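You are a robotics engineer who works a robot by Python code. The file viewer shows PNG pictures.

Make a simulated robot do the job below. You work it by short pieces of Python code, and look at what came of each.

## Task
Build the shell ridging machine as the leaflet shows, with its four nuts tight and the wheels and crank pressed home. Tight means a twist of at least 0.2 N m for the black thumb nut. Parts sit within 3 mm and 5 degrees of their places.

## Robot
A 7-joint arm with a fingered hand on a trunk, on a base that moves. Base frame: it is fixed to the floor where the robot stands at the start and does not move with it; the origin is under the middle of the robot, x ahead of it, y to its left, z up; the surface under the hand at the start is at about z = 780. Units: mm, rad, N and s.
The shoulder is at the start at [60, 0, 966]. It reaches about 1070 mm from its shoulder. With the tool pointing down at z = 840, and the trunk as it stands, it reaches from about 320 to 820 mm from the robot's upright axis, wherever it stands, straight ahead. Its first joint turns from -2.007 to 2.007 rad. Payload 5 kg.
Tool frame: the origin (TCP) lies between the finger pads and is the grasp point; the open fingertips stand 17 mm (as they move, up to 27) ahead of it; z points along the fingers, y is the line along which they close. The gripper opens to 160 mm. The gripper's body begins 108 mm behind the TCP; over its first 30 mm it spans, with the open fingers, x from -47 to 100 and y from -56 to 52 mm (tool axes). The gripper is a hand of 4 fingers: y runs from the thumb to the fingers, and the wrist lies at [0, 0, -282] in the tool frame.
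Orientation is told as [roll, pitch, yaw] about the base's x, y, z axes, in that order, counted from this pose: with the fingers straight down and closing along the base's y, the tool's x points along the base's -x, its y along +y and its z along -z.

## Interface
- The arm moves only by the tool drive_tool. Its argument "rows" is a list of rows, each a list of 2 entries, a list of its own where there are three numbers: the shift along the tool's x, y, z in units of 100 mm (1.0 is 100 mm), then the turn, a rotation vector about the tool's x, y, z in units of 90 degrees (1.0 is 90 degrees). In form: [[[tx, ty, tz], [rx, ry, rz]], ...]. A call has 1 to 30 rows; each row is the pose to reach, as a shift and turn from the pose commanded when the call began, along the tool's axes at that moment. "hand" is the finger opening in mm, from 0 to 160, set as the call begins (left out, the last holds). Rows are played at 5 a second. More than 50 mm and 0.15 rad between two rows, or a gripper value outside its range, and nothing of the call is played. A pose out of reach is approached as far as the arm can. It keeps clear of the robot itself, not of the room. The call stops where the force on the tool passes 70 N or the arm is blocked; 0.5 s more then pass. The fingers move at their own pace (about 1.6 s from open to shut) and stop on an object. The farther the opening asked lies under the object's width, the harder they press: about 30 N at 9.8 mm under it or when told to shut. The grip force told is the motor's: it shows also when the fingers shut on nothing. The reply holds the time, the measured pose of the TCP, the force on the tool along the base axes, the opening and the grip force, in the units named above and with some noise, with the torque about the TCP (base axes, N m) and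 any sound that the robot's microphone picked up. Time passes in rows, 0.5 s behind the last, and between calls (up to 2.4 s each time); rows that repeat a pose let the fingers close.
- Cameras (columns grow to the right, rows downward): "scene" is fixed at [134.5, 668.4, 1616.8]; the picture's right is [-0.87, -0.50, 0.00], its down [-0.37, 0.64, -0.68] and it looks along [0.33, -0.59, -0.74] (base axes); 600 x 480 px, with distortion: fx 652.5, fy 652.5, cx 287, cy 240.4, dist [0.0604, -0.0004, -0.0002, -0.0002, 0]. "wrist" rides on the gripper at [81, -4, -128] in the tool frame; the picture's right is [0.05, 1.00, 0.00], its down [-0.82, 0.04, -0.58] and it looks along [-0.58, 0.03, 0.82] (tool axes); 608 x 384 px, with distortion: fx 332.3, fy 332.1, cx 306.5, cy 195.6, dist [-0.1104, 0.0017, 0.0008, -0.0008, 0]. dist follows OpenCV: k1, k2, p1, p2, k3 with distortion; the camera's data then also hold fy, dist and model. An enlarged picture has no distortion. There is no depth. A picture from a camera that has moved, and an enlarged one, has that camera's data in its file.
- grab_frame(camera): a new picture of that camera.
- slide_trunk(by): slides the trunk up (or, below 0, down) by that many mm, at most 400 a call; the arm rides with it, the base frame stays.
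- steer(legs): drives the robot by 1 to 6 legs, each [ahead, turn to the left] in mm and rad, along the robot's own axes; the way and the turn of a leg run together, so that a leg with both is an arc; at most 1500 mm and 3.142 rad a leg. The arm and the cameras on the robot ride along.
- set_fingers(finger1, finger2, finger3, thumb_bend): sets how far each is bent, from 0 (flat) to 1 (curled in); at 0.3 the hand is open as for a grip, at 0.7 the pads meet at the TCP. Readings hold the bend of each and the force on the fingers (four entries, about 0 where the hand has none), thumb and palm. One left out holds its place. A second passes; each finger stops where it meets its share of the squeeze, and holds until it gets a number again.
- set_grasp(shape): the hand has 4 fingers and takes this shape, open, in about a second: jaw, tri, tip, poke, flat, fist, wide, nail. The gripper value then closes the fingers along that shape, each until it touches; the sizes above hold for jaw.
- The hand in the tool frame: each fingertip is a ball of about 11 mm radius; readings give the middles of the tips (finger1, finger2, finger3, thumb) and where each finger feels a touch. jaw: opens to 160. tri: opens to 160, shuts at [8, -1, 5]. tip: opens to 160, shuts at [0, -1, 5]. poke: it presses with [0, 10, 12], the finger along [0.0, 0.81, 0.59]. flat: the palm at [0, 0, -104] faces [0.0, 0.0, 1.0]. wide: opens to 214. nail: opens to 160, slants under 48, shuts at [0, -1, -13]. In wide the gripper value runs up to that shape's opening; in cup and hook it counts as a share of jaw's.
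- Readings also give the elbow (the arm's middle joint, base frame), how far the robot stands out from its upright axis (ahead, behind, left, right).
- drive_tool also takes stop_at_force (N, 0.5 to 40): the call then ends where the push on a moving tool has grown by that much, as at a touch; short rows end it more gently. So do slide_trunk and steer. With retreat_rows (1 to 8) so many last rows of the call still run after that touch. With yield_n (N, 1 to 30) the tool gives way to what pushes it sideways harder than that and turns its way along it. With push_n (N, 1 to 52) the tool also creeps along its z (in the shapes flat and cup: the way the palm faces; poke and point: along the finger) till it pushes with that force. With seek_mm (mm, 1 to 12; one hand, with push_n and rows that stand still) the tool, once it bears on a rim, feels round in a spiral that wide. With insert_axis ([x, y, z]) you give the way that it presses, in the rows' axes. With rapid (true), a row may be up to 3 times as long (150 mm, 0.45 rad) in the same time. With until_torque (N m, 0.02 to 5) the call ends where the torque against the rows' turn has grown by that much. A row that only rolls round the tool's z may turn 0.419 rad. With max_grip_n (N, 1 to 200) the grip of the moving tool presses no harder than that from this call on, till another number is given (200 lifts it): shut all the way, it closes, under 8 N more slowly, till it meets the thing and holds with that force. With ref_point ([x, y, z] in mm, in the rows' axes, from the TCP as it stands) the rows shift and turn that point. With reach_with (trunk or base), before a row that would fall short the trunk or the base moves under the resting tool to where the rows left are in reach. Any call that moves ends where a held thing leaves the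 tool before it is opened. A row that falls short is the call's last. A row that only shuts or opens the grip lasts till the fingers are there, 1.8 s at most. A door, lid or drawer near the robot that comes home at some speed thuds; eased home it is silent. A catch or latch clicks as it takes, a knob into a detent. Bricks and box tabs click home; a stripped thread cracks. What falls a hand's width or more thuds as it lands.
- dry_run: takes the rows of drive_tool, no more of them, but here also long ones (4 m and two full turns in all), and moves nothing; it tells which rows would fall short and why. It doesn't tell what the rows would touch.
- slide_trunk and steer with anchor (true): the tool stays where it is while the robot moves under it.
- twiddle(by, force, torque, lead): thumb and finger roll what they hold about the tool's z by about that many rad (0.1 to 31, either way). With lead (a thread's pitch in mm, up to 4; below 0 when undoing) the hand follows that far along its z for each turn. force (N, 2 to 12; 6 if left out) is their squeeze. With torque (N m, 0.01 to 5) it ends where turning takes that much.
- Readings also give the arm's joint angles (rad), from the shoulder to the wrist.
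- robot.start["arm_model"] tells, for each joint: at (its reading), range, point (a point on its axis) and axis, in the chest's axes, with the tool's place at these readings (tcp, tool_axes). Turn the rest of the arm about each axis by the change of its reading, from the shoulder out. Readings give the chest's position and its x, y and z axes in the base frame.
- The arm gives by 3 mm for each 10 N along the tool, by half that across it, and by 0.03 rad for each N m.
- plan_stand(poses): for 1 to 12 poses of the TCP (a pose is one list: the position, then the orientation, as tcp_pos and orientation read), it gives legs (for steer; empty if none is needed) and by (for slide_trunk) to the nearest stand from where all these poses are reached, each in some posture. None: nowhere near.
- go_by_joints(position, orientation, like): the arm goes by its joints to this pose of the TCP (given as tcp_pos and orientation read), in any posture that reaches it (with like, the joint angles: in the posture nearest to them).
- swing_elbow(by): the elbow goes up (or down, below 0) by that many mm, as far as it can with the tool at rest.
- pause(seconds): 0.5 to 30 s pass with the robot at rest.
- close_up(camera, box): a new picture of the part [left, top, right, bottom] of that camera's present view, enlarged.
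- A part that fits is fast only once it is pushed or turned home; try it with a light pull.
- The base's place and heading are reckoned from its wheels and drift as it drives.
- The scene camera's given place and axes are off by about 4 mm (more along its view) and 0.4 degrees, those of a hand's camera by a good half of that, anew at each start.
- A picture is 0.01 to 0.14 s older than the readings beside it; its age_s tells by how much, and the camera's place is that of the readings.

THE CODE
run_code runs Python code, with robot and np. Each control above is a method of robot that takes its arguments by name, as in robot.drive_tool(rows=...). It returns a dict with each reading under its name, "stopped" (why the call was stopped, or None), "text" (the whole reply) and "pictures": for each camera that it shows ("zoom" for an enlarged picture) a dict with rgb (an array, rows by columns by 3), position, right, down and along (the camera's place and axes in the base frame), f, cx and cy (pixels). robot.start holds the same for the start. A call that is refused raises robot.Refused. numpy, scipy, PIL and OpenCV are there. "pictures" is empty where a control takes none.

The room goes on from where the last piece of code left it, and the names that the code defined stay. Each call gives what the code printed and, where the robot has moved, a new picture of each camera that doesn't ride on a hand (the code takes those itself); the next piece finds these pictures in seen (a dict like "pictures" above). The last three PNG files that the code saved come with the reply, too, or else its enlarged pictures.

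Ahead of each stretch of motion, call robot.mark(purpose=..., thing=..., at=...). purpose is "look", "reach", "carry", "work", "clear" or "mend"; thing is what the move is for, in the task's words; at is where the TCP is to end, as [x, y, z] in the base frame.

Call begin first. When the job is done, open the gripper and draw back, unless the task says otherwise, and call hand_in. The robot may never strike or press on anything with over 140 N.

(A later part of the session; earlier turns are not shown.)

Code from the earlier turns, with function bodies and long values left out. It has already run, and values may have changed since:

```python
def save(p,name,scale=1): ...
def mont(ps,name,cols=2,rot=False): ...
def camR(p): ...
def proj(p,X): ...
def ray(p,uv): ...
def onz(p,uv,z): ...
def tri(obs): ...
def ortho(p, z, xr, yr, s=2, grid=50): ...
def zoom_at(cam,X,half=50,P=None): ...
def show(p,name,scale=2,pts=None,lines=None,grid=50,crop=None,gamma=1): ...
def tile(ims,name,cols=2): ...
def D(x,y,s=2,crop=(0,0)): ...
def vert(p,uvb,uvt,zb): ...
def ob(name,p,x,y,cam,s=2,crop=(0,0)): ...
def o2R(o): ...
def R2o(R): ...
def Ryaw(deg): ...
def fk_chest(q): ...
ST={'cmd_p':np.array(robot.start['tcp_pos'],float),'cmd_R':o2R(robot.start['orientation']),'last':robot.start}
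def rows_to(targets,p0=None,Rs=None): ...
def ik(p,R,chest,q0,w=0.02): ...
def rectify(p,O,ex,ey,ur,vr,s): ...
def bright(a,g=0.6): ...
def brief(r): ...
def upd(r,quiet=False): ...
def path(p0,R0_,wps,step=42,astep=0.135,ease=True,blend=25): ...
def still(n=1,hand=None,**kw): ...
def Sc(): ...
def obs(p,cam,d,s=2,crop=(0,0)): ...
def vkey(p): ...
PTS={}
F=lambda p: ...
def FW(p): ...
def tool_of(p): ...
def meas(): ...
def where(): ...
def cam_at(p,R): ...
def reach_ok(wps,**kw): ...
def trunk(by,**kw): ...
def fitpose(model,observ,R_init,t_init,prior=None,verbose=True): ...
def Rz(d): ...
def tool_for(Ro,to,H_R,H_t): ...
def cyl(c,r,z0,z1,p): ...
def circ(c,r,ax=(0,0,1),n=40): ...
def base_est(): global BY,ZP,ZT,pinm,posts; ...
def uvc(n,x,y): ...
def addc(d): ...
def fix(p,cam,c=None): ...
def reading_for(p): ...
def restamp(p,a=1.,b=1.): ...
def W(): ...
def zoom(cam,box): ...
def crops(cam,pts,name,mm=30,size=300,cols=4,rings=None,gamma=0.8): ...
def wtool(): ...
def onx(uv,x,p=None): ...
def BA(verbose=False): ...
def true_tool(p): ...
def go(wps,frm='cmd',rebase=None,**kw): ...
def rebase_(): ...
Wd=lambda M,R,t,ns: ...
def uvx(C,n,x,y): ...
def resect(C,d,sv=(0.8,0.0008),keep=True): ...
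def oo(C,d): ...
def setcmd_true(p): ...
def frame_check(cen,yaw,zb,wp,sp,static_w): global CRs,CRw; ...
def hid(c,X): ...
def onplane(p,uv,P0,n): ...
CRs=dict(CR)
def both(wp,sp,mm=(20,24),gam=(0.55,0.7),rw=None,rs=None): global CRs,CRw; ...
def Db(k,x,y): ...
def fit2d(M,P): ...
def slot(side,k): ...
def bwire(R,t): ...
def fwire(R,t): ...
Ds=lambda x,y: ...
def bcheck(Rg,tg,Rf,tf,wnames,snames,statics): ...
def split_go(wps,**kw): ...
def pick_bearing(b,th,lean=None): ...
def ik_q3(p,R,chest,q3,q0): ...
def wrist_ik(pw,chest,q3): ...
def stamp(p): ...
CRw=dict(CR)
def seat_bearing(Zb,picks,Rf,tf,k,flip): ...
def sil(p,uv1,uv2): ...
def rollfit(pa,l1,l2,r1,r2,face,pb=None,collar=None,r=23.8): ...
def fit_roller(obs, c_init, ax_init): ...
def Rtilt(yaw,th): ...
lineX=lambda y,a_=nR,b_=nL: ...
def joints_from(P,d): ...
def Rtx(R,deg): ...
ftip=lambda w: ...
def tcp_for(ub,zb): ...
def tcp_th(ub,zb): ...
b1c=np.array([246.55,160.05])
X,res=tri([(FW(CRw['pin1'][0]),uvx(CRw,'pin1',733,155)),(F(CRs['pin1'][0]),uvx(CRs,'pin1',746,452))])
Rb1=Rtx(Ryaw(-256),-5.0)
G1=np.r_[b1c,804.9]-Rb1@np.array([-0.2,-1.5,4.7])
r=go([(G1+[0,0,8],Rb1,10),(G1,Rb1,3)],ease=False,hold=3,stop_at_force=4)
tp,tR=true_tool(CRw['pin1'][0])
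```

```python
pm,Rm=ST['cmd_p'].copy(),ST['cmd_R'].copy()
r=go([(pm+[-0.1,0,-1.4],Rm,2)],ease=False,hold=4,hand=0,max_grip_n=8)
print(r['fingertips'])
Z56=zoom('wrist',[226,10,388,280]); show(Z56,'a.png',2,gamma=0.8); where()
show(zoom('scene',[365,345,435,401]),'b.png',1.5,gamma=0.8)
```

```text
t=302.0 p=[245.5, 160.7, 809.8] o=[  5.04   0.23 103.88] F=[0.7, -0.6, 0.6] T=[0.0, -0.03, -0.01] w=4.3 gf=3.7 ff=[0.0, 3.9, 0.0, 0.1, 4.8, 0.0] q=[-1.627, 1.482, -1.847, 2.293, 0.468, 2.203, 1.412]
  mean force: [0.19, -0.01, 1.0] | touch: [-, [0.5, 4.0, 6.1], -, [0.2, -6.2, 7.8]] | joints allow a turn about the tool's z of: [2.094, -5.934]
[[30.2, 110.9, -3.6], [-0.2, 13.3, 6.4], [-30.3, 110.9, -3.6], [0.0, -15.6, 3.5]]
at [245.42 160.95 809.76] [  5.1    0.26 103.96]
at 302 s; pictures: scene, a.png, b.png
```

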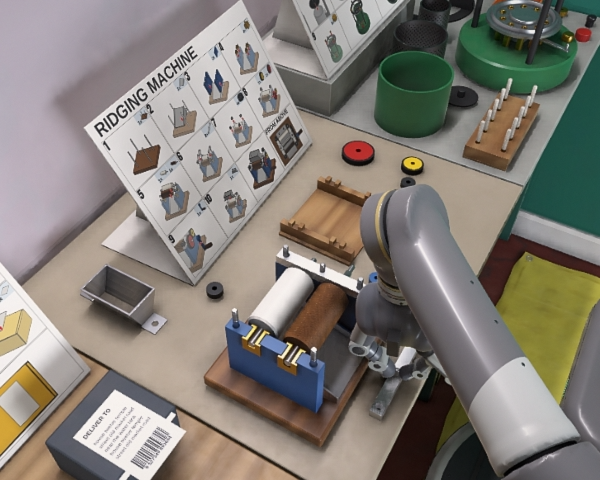

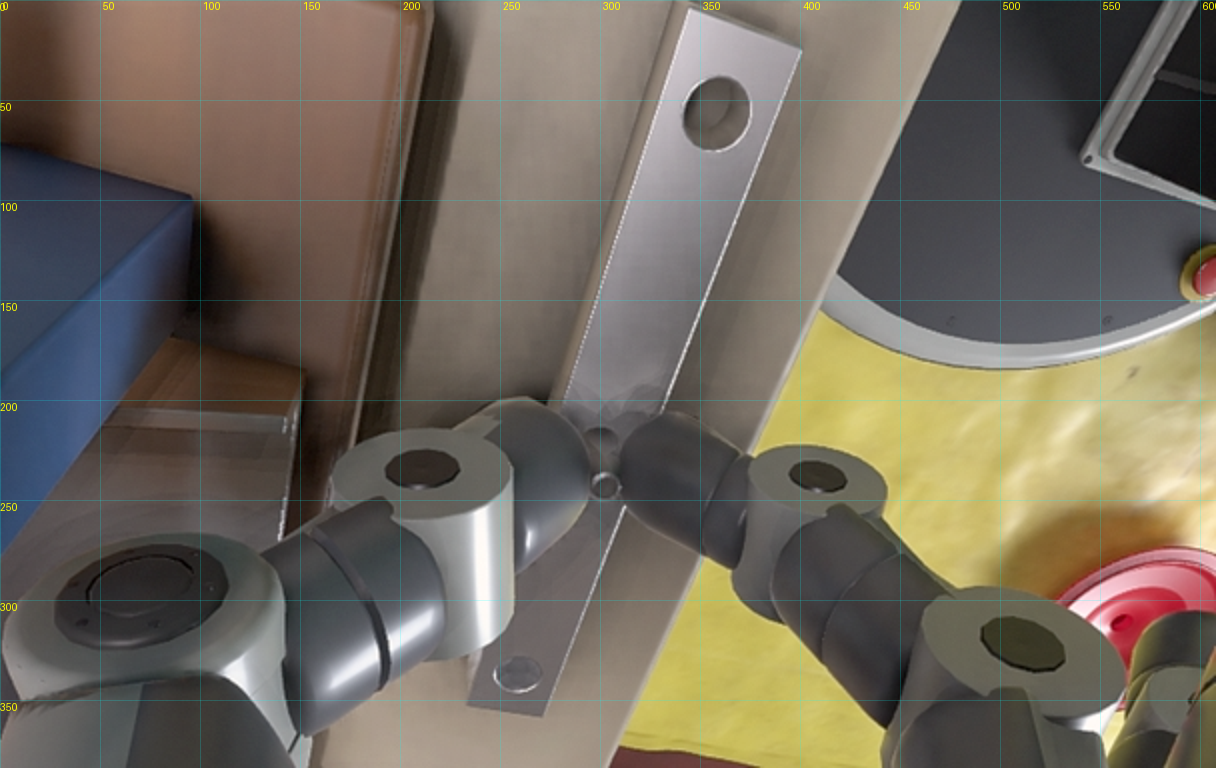

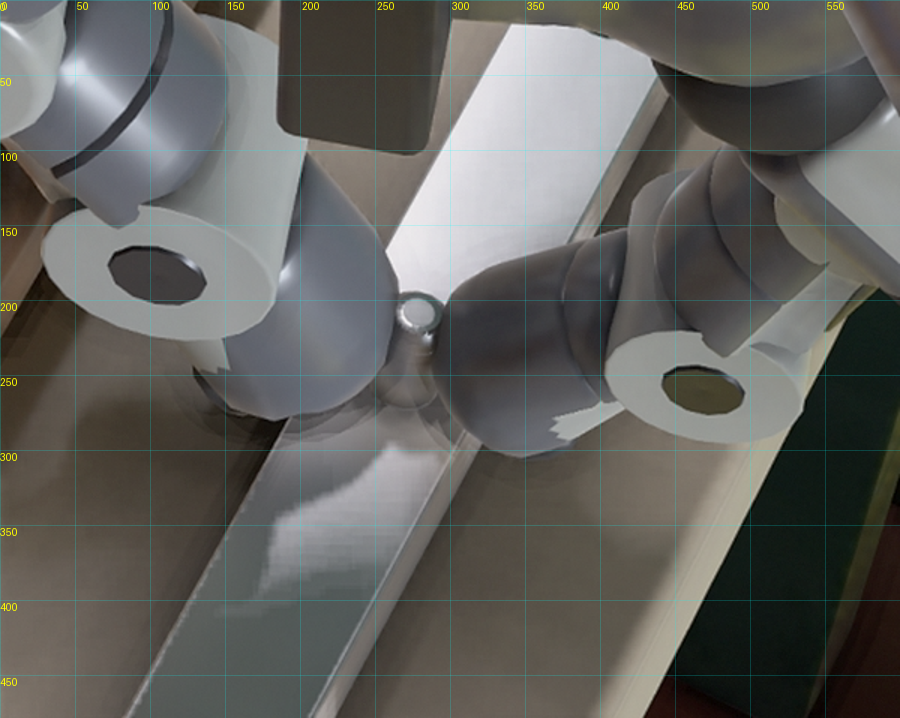

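```python
robot.mark(purpose='carry',thing='bar',at=[384.0,264.0,935.0])
pm,Rm=ST['cmd_p'].copy(),ST['cmd_R'].copy()
r=go([(pm+[0,0,16],Rm,5)],ease=False,hold=2)
print(r['fingertips'])
Z57=zoom('wrist',[226,10,388,280]); tile([show(Z56,None,1,gamma=0.8),show(Z57,None,1,gamma=0.8)],'a.png',2); where()
show(zoom('scene',[345,325,455,421]),'b.png',1.5,gamma=0.8)
```

```text
t=303.5 p=[245.1, 160.2, 826.3] o=[  5.04   0.23 103.88] F=[0.5, -0.5, -0.2] T=[-0.01, -0.03, 0.03] w=4.4 gf=7.8 ff=[0.0, 6.5, 0.1, 0.0, 6.7, 0.1] q=[-1.632, 1.449, -1.874, 2.279, 0.424, 2.206, 1.417]
  mean force: [0.04, 0.53, -0.91] | touch: [-, [0.8, 4.7, 7.6], -, [-0.8, -4.7, 7.1]] | joints allow a turn about the tool's z of: [2.094, -5.934]
[[30.3, 96.0, 3.4], [0.2, 11.9, 6.3], [-30.0, 97.2, 2.7], [-0.5, -13.6, 4.3]]
at [245.11 160.7  825.97] [  5.07   0.16 103.87]
at 304 s; pictures: scene, a.png, b.png
```

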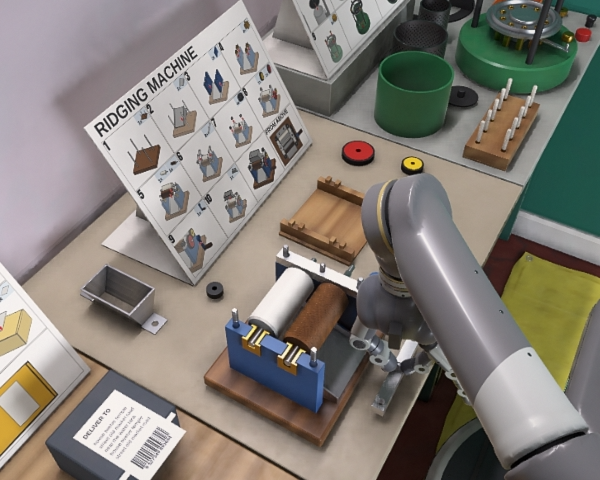

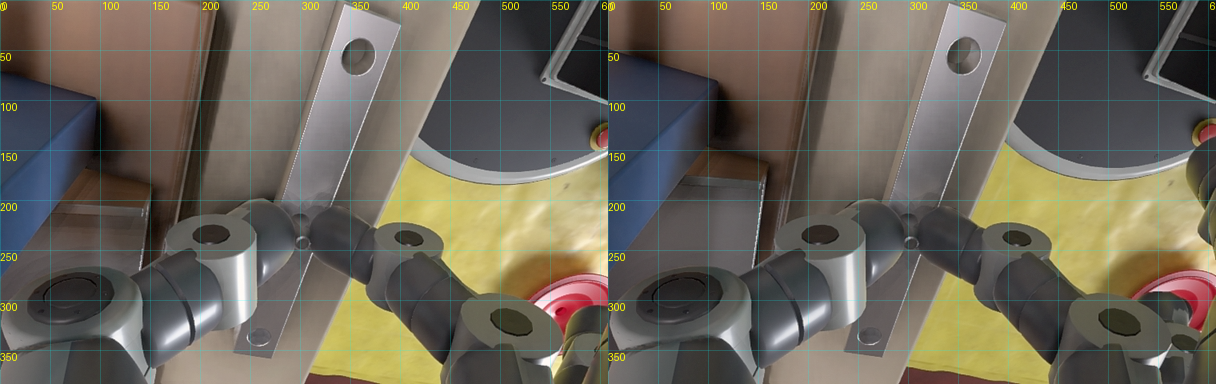

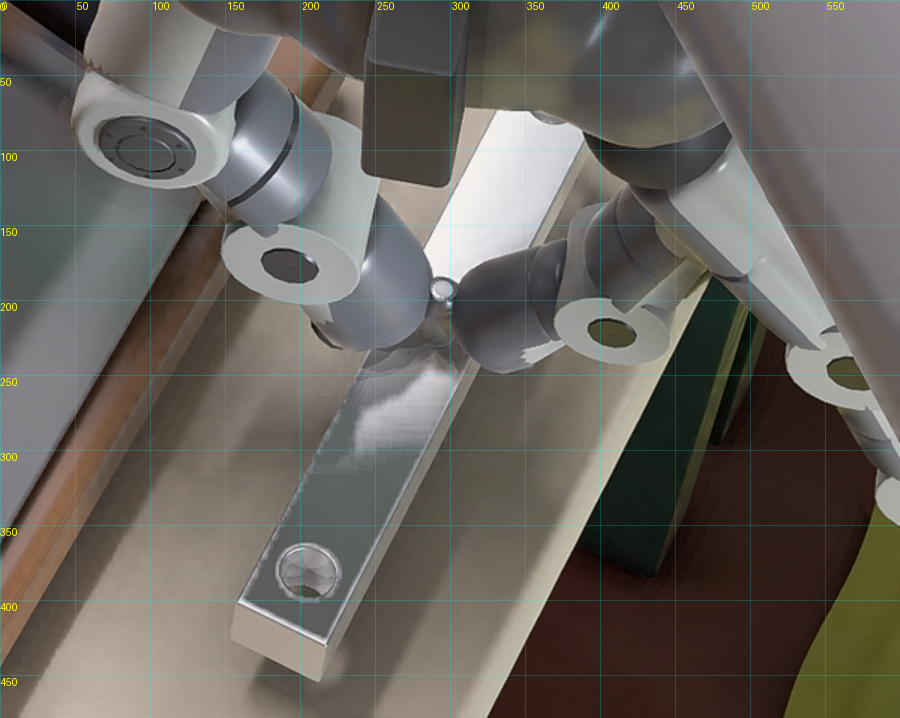

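```python
CLt=(PTS['postA']+PTS['postB'])/2; yawL=np.degrees(np.arctan2(*(PTS['postA']-PTS['postB'])[[1,0]])); print(CLt,yawL)
rot=(yawL+180)-86.29
R1=Rz(rot)@Rb1; T1=np.r_[CLt[:2],958.5]+Rz(rot)@(G1-np.r_[b1c,794.5]); print(T1,np.degrees(R2o(R1)))
pm,Rm=ST['cmd_p'].copy(),ST['cmd_R'].copy()
wps=[(pm+[0,3,60],Rm,18),(pm+[4,10,135],Rz(4)@Rm,24),(np.array([285,195,985.]),Rz(30)@Rm,24),(np.array([350,243,987.]),Rz(78)@Rm,24),(T1+[-4,-2,8],R1,18),(T1,R1,6)]
r=split_go(wps,hold=3,astep=0.1) if reach_ok(wps) else None
print(r['fingertips'],r['elbow'])
Z58=zoom('wrist',[226,10,388,280]); show(Z58,'a.png',2,gamma=0.8); where()
S58=zoom('scene',[205,260,365,388]); show(S58,'b.png',2,gamma=0.8)
```

```text
[383.9  264.29 938.52] -1.0721596297777876
[384.4  263.31 973.71] [   5.      0.   -163.36]
t=309.2 p=[385.5, 261.9, 973.6] o=[   5.16    0.   -163.46] F=[0.3, -0.3, -0.7] T=[0.03, 0.02, -0.04] w=4.4 gf=8.2 ff=[0.0, 6.6, 0.0, 0.0, 7.0, 0.0] q=[-1.525, 0.829, -1.566, 1.609, 0.175, 1.826, 0.641]
  mean force: [-0.04, -0.18, -0.78] | touch: [-, [0.7, 4.7, 8.1], -, [-0.2, -5.2, 5.6]] | joints allow a turn about the tool's z of: [3.316, -4.363]
[[30.3, 96.0, 3.4], [0.2, 11.9, 6.3], [-30.4, 94.6, 3.6], [-0.5, -13.6, 4.3]] [-17.2, 282.9, 1236.0]
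at [385.49 262.07 973.42] [   5.11   -0.02 -163.4 ]
at 309 s; pictures: scene, a.png, b.png
```

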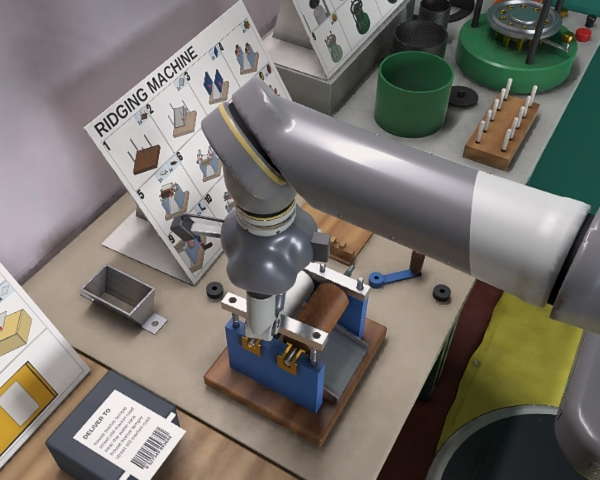

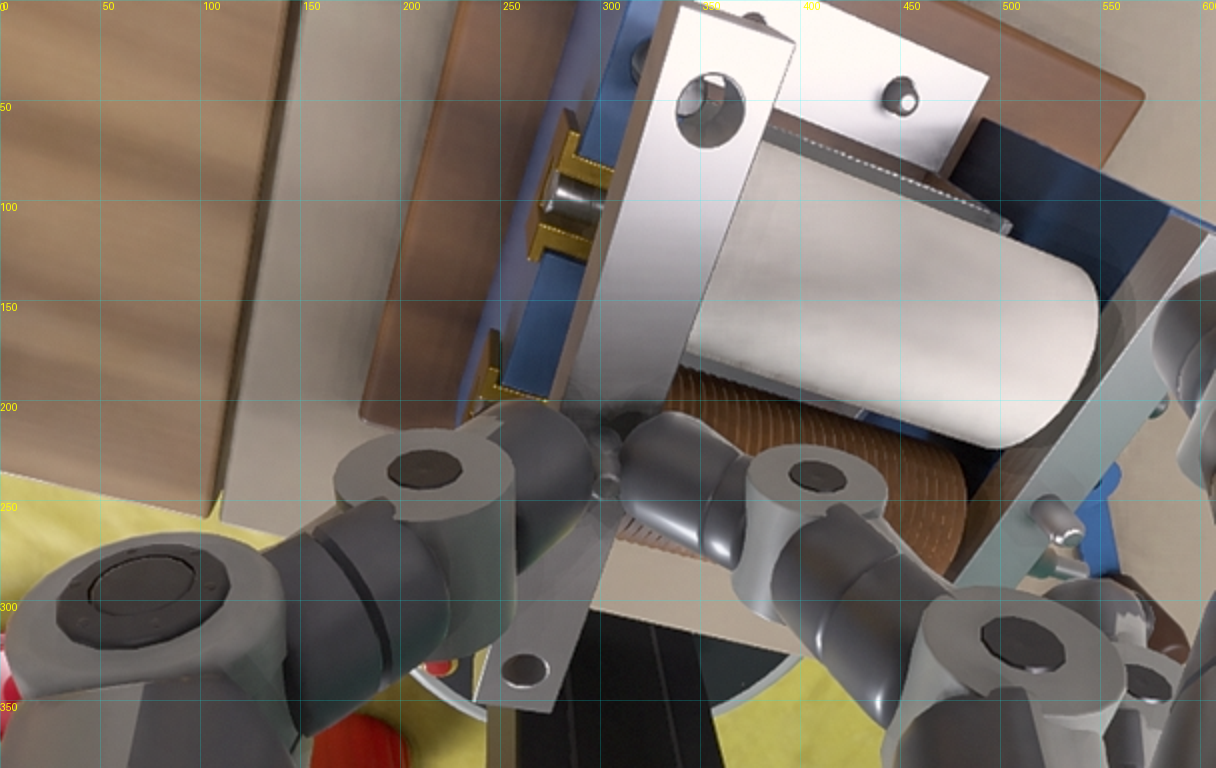

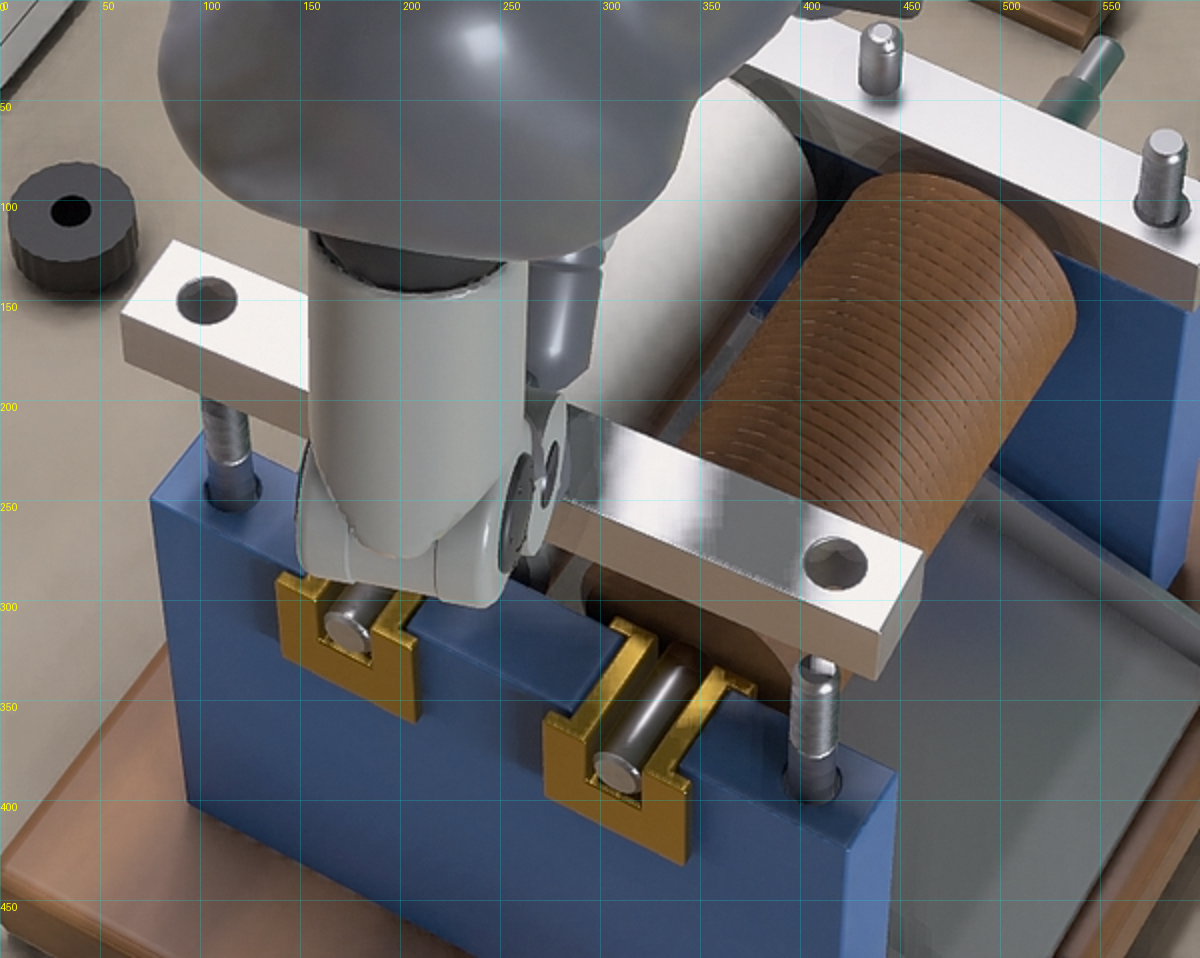

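```python
BAR={'hA':(57.9,0,0),'hB':(-57.9,0,0),'cAo':(69.6,8.75,0),'cAi':(69.6,-8.75,0),'cBo':(-69.6,8.75,0),'cBi':(-69.6,-8.75,0),'bAo':(69.6,8.75,-13.4),'bBo':(-69.6,8.75,-13.4),'bBi':(-69.6,-8.75,-13.4)}
pw=FW(Z58); ps=F(S58)
obs=[(pw,'hA',D(711,110)),(pw,'hB',D(526,670)),(pw,'cAi',D(795,42)),(pw,'cBo',D(473,704)),(pw,'cBi',D(553,712)),
     (ps,'hA',D(207,301)),(ps,'hB',D(835,563)),(ps,'cAo',D(121,313)),(ps,'cAi',D(173,239)),(ps,'cBo',D(880,631)),(ps,'cBi',D(923,551)),(ps,'bAo',D(126,361)),(ps,'bBo',D(876,680))]
Rb_,tb_=fitpose(BAR,obs,Rz(yawL),np.r_[CLt[:2],958.5])
wp=Wd(BAR,Rb_,tb_,['hA','hB']); wp['pin2']=PTS['pin2']; wp['postC']=PTS['postC']; wp['postD']=PTS['postD']; wp['nutA']=PTS['nutA']; wp['postA']=PTS['postA']; wp['nutC']=PTS['nutC']
both(wp,Wd(BAR,Rb_,tb_,['hA','hB','cAo','cAi','cBo','cBi','bAo','bBo']))
```

```text
t [385.32 260.85 958.1 ] rpy [ 0.43 -0.64  2.84] res mm [ 0.27  0.8   0.29  0.32  0.46  0.87  0.74 -0.13 -0.03  0.38 -0.23  0.26 -0.28  0.16 -0.41  0.22 -0.28  0.32 -0.48  0.29 -0.13  0.03 -0.4   0.3  -0.51 -0.03]
at 309 s; pictures: c.png
```

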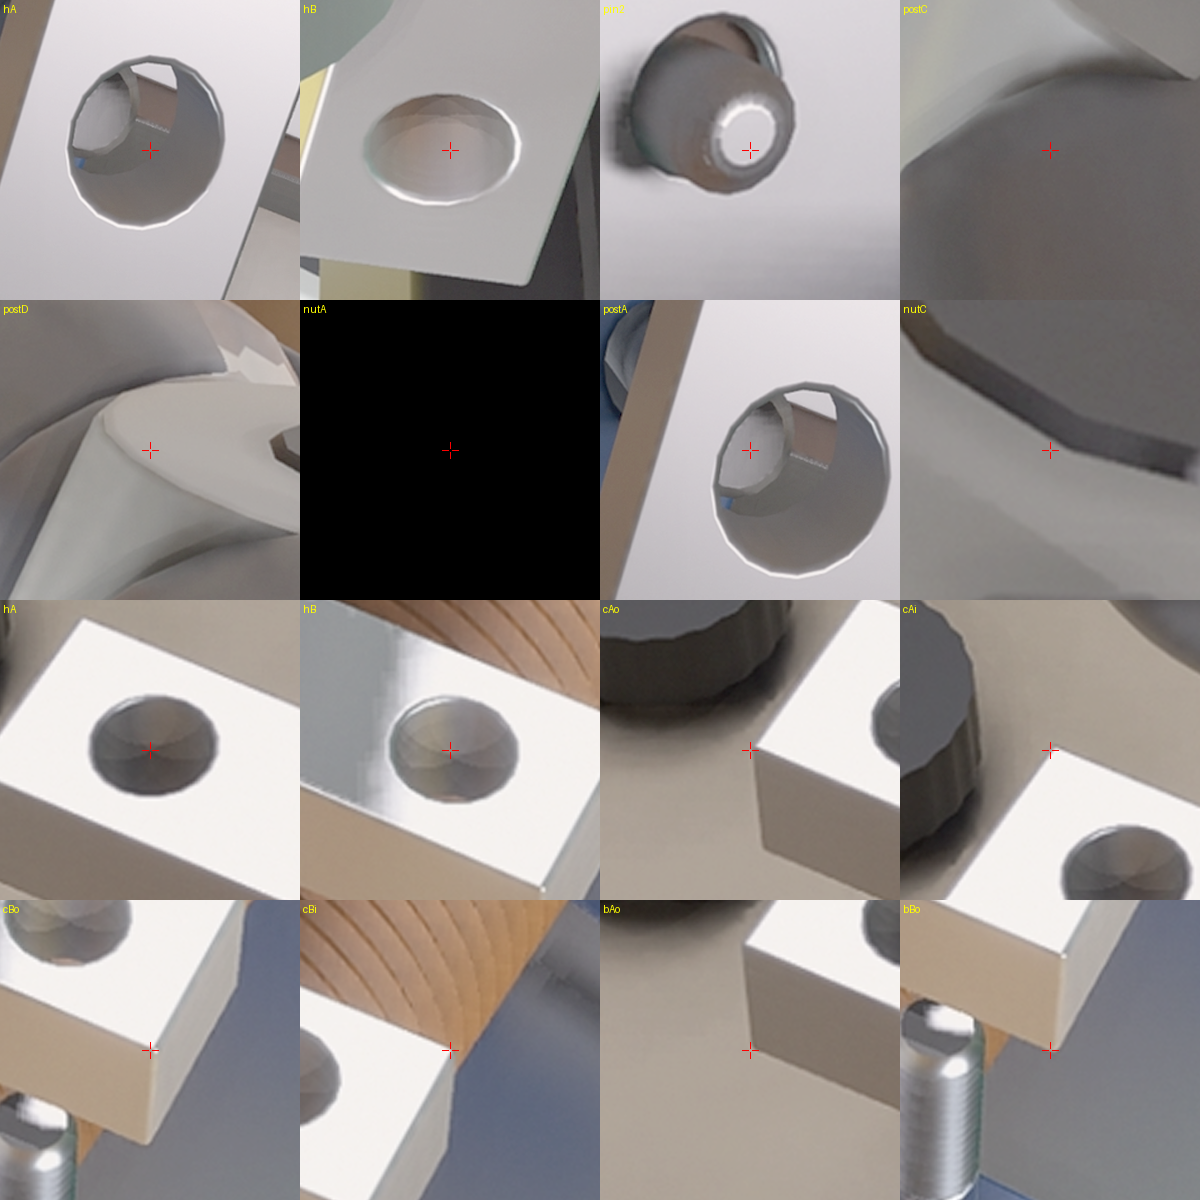

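```python
resect(CRw,{'pin2':(747,134),'postA':(739,442)},keep=False)
obs=oo(CRw,{'hA':(146,142),'hB':(443,149)})+oo(CRs,{'hA':(154,745),'hB':(454,749),'cAo':(756,746),'cAi':(1054,745),'cBo':(153,1049),'cBi':(455,1047),'bAo':(753,1047),'bBo':(1057,1045)})
Rb_,tb_=fitpose(BAR,obs,Rz(yawL),np.r_[CLt[:2],958.5])
print(Rb_@np.array([57.9,0,-13.4])+tb_,Rb_@np.array([-57.9,0,-13.4])+tb_,PTS['postA'],PTS['postB'])
tp,tR=true_tool(CRw['hA'][0]); H_R=tR.T@Rb_; H_t=tR.T@(tb_-tp); print(tp,H_t)
T2,R2=tool_for(Rz(yawL),np.r_[CLt[:2],955.0],H_R,H_t); print(T2,np.degrees(R2o(R2)))
```

```text
view [0.68 0.27 0.68] [ 0.04  0.02 -0.01] res [-0.14  0.23  0.19 -0.22]
t [385.13 260.53 958.24] rpy [-0.32 -0.72  2.84] res mm [-0.02  0.19  0.08 -0.01 -0.    0.11 -0.01 -0.12 -0.16  0.09 -0.01  0.02  0.07 -0.05 -0.08 -0.01  0.16 -0.13 -0.2   0.13]
[443.13 263.33 945.57] [327.48 257.59 944.12] [441.87 263.2  938.62] [325.92 265.37 938.43]
[385.04 261.23 973.13] [-0.09 -0.63 14.89]
[384.03 264.91 969.89] [   4.62   -0.68 -167.34]
at 309 s; pictures: none, as the robot has not moved
```

```python
ST['cmd_p'],ST['cmd_R']=tp,tR
r=go([(T2,R2,2.5)],ease=False,hold=1,astep=0.035)
Rb_,tb_=Rz(yawL),np.r_[CLt[:2],955.0]
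wp=Wd(BAR,Rb_,tb_,['hA','hB']); wp['pin2']=PTS['pin2']; wp['postA']=PTS['postA']
both(wp,Wd(BAR,Rb_,tb_,['hA','hB','cAo','cBo']))
```

```text
t=310.3 p=[382.6, 266.8, 969.8] o=[   4.18   -0.29 -167.42] F=[-1.2, -0.2, -0.7] T=[0.0, 0.01, 0.03] w=4.4 gf=7.9 ff=[0.1, 6.5, 0.0, 0.0, 6.9, 0.0] q=[-1.518, 0.845, -1.569, 1.607, 0.188, 1.852, 0.688]
  touch: [-, [1.7, 4.8, 7.9], -, [0.2, -4.8, 5.9]] | joints allow a turn about the tool's z of: [3.316, -4.363]
at 310 s; pictures: scene, c.png
```

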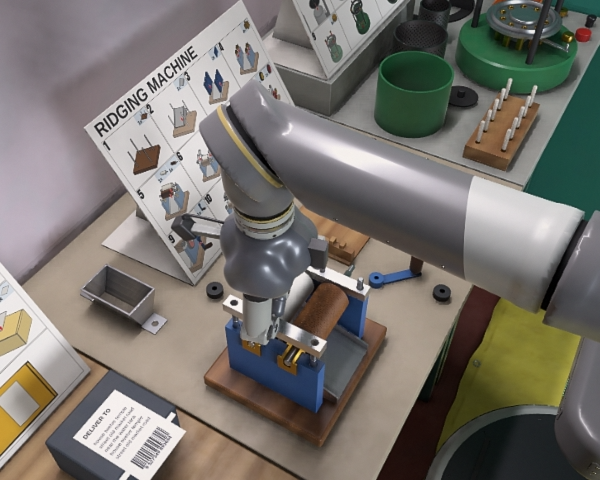

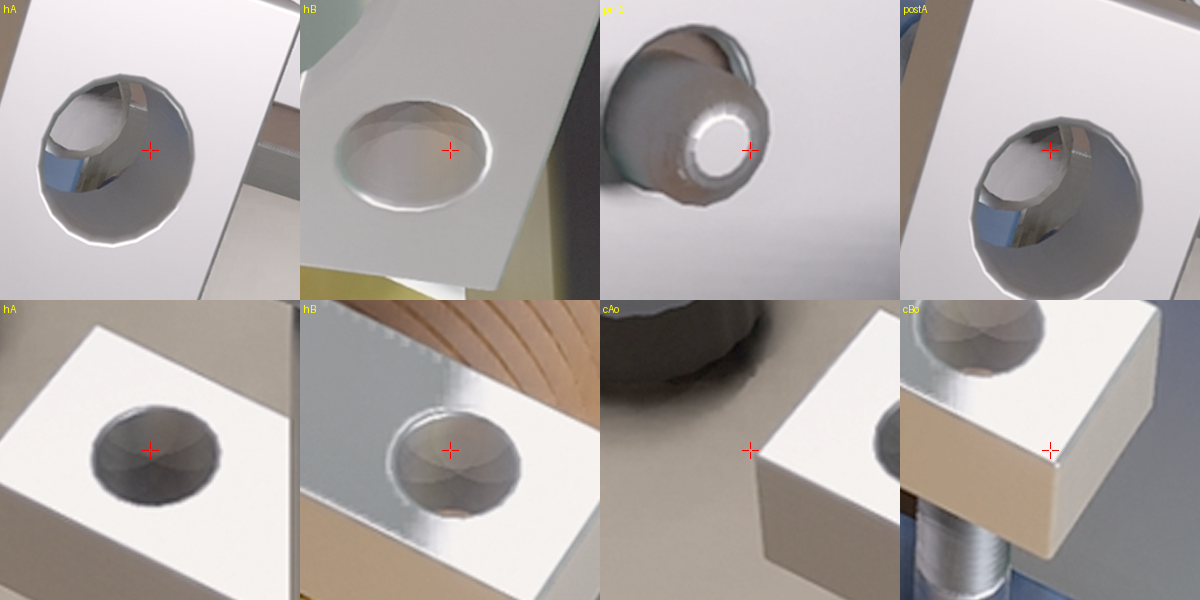

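```python
resect(CRw,{'pin2':(722,145),'postA':(1020,160)},keep=False)
obs=oo(CRw,{'hA':(116,160),'hB':(414,155)})+oo(CRs,{'hA':(156,455),'hB':(455,463),'cAo':(756,455),'cBo':(1056,464)})
Rb_,tb_=fitpose(BAR,obs,Rz(yawL),np.r_[CLt[:2],955],prior=[9,9,9,.02,.05,.1])
a_=Rb_@np.array([57.9,0,-13.4])+tb_; b_=Rb_@np.array([-57.9,0,-13.4])+tb_; print(a_,b_,PTS['postA'],PTS['postB'])
d=CLt-(a_+b_)/2; d[2]=0; dy=yawL-np.degrees(np.arctan2(*(a_-b_)[[1,0]])); print(d,dy)
pm,Rm=ST['cmd_p'].copy(),ST['cmd_R'].copy(); R3=Rz(dy)@Rm
r=go([(pm+d*1.2+[0,0,-1],R3,2),(pm+d*1.2+[0,0,-12],R3,3)],ease=False,stop_at_force=3)
Z59=zoom('wrist',[226,10,388,280]); show(Z59,'a.png',1,gamma=0.8); where()
S59=zoom('scene',[205,260,365,388]); show(S59,'b.png',2,gamma=0.8)
```

```text
view [ 1.85 -0.39 -0.1 ] [ 0.06  0.01 -0.04] res [-0.03  0.43  0.13 -0.47]
t [383.21 264.62 954.67] rpy [-0.3  -0.24 -1.21] res mm [-0.04  0.27 -0.   -0.14 -0.    0.06 -0.04 -0.08 -0.01  0.03 -0.16 -0.1 ]
[441.15 263.33 941.52] [325.38 265.78 941.02] [441.87 263.2  938.62] [325.92 265.37 938.43]
[ 0.63 -0.27  0.  ] 0.14019319788751639
t=311.7 p=[383.7, 265.3, 958.2] o=[   4.13   -0.17 -167.42] F=[-0.9, 1.0, -1.3] T=[0.0, -0.01, 0.0] w=4.4 gf=8.1 ff=[0.0, 6.7, 0.0, 0.0, 7.2, 0.1] q=[-1.518, 0.857, -1.562, 1.628, 0.215, 1.826, 0.688]
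  touch: [-, [0.9, 5.0, 8.1], -, [-0.6, -5.2, 6.2]] | joints allow a turn about the tool's z of: [3.316, -4.363]
at [383.5  265.09 958.19] [   4.15   -0.28 -167.36]
at 312 s; pictures: scene, a.png, b.png
```

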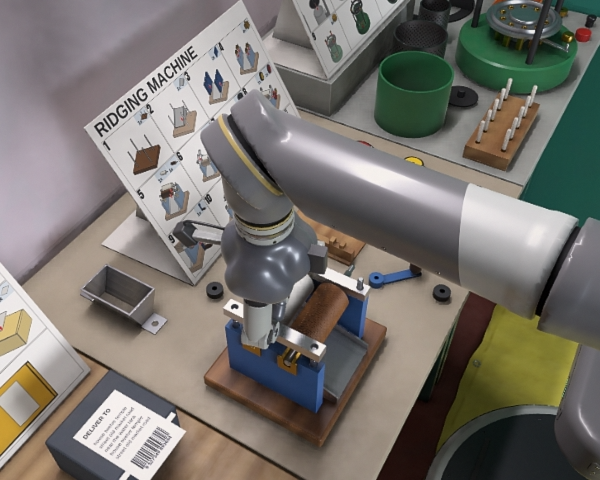

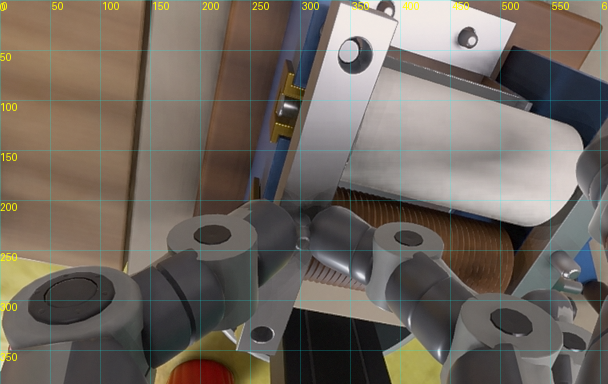

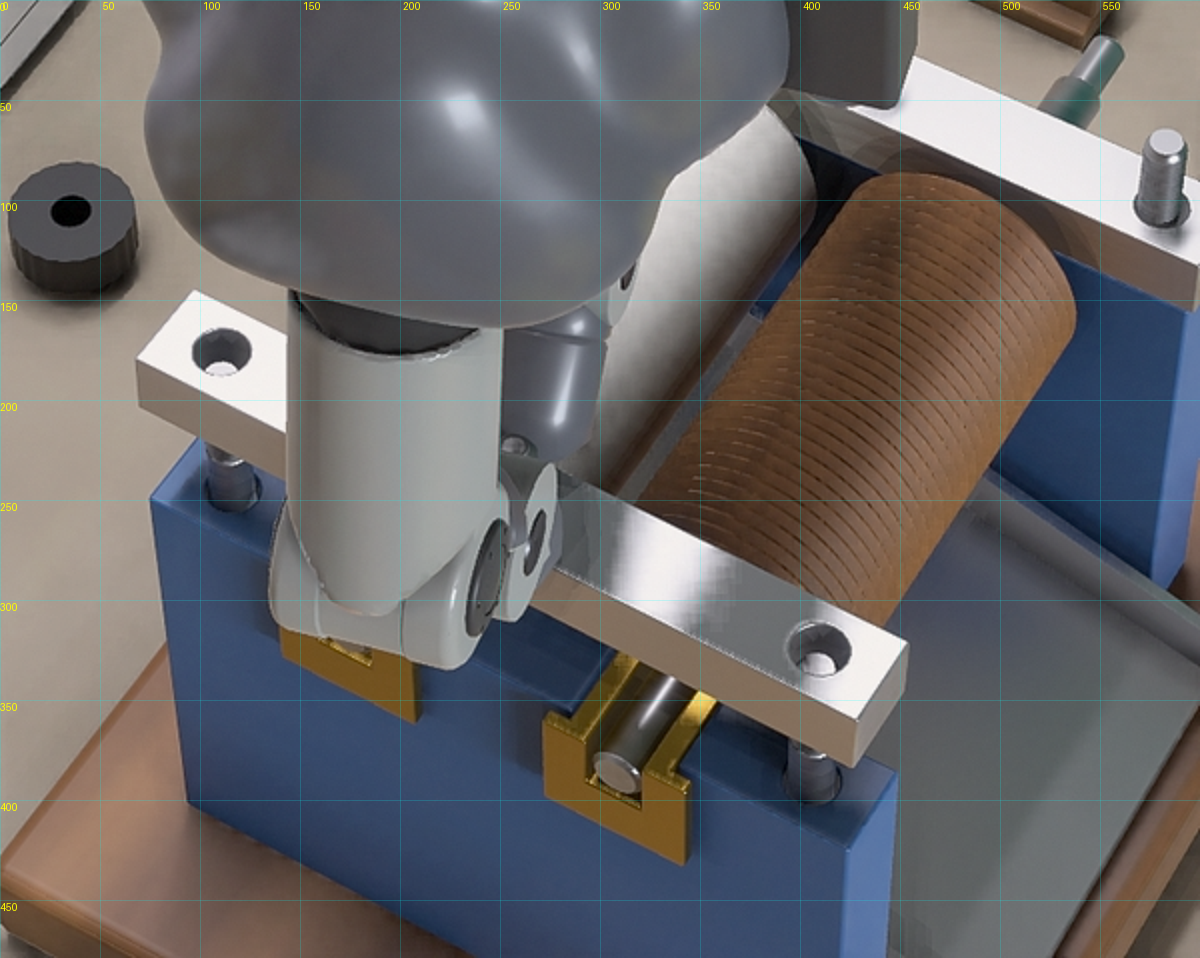

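```python
pm,Rm=ST['cmd_p'].copy(),ST['cmd_R'].copy()
r=go([(pm+[0,0.3,-18],Rm,5),(pm+[0,0.3,-22.3],Rm,2.5)],ease=False,stop_at_force=3)
where()
robot.mark(purpose='clear',thing='bar',at=[384.0,265.0,990.0])
r=still(1,hand=24)
S60=zoom('scene',[205,260,365,388]); show(S60,'b.png',2,gamma=0.8)
Z60=zoom('wrist',[226,10,388,280]); show(Z60,'a.png',1,gamma=0.8)
```

```text
t=313.2 p=[384.0, 265.0, 936.3] o=[   4.13   -0.17 -167.42] F=[-0.5, -0.6, -1.2] T=[0.01, 0.03, -0.04] w=4.3 gf=8.1 ff=[0.0, 7.1, 0.0, 0.1, 7.4, 0.1] q=[-1.518, 0.895, -1.557, 1.662, 0.269, 1.792, 0.681]
  touch: [-, [1.9, 6.3, 9.3], -, [0.7, -5.3, 6.0]] | joints allow a turn about the tool's z of: [3.316, -4.363]
at [383.85 265.22 935.87] [   4.15   -0.24 -167.38]
t=314.7 p=[383.9, 265.2, 936.2] o=[   4.18   -0.34 -167.42] F=[0.5, 0.3, -0.2] T=[0.0, -0.01, -0.02] w=23.2 gf=0.1 ff=[0.0, 0.0, 0.0, 0.0, 0.0, 0.1] q=[-1.518, 0.897, -1.559, 1.662, 0.271, 1.792, 0.681]
  mean force: [0.33, -0.08, 0.08] | joints allow a turn about the tool's z of: [3.316, -4.363]
at 315 s; pictures: scene, b.png, a.png
```

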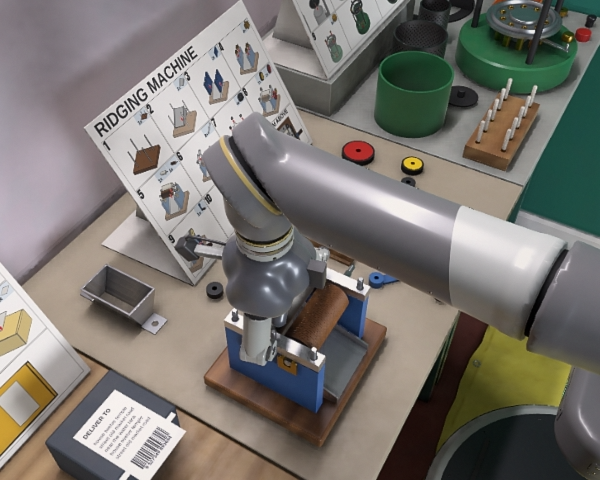

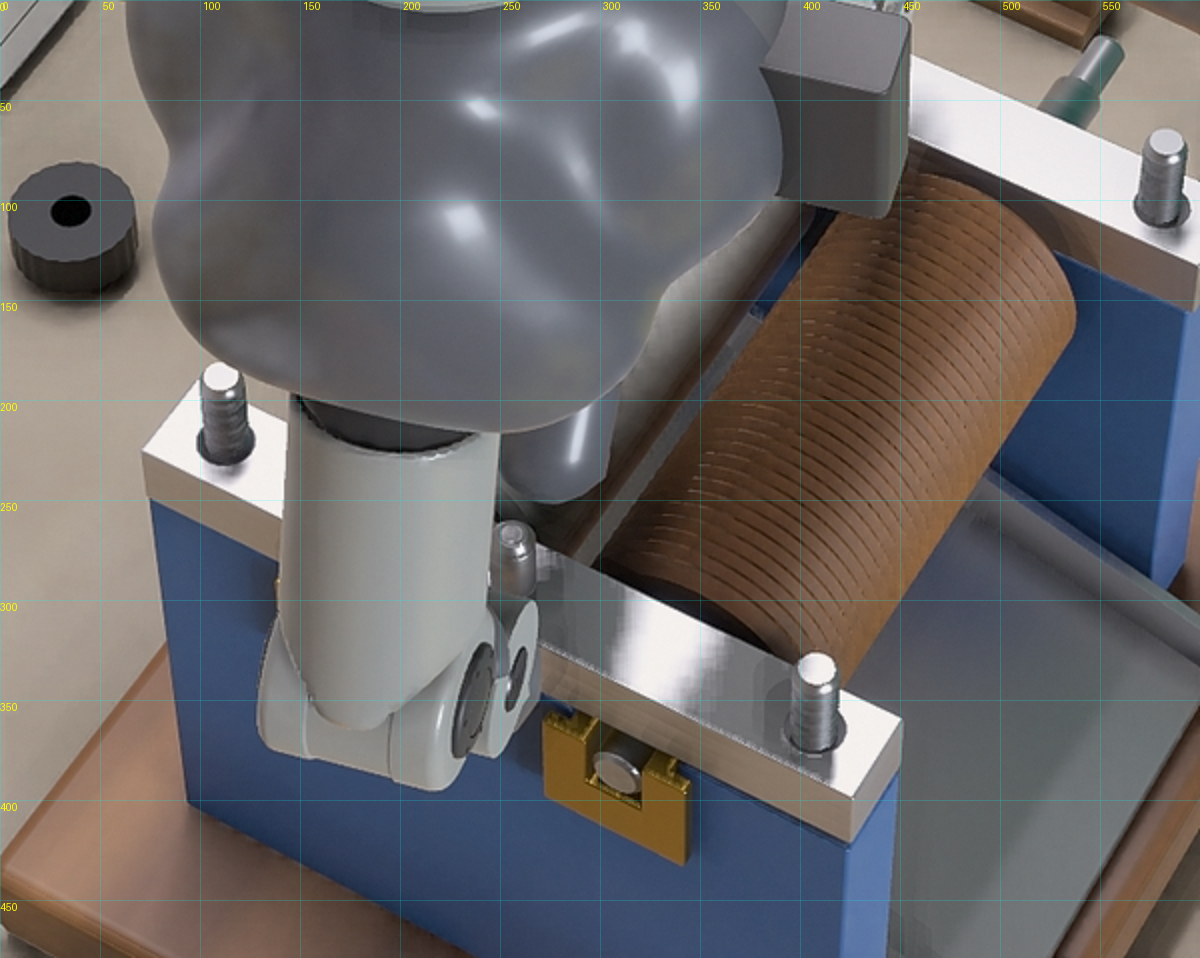

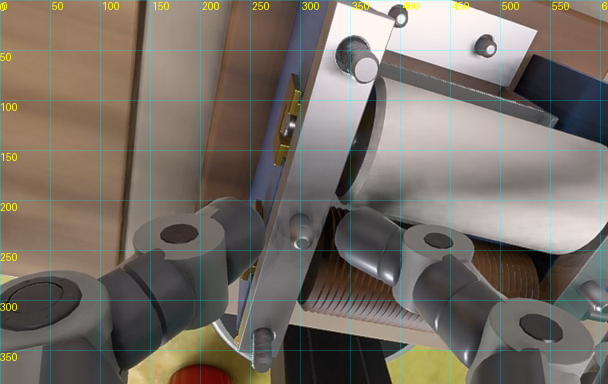

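```python
rebase_(); pm,Rm=ST['cmd_p'].copy(),ST['cmd_R'].copy()
RnA=Ryaw(-203); GA=PTS['nutA']-RnA@np.array([0,-2.2,0]); GA[2]=781.5
w1=[(pm+[0,0,25],Rm,15),(pm+[25,-12,52],Rtx(Ryaw(-172),-2),25)]
w2=[(np.array([520,175,975.]),Ryaw(-195),35),(GA+[0,0,130],RnA,35),(GA+[0,0,30],RnA,30)]
if reach_ok(w1+w2+[(GA,RnA)]):
    go(w1,quiet=True)
    upd(robot.set_grasp(shape='nail'),quiet=True)
    robot.mark(purpose='reach',thing='nut',at=list(GA))
    r=go(w2,hand=37,hold=3,max_grip_n=5)
    print(r['fingertips'],r['elbow'])
W61=W(); show(W61,'a.png',2,gamma=0.8); where()
show(zoom('scene',[130,170,330,330]),'b.png',2,gamma=0.8)
```

```text
t=320.4 p=[556.6, 155.0, 812.0] o=[  0.    -0.4  157.11] F=[-0.7, 0.3, -0.1] T=[0.03, -0.02, -0.03] w=36.9 gf=0.0 ff=[0.0, 0.0, 0.0, 0.1, 0.0, 0.1] q=[-0.93, 1.236, -1.435, 1.358, 0.632, 1.84, 0.997]
  mean force: [0.01, -0.11, -0.11] | joints allow a turn about the tool's z of: [2.618, -5.061]
[[30.2, 123.8, -13.8], [0.3, 29.1, -11.8], [-30.4, 117.1, -8.2], [-0.1, -30.7, -14.4]] [183.2, 270.5, 1099.3]
at [556.69 155.17 811.99] [  0.03  -0.39 157.09]
at 320 s; pictures: scene, a.png, b.png
```

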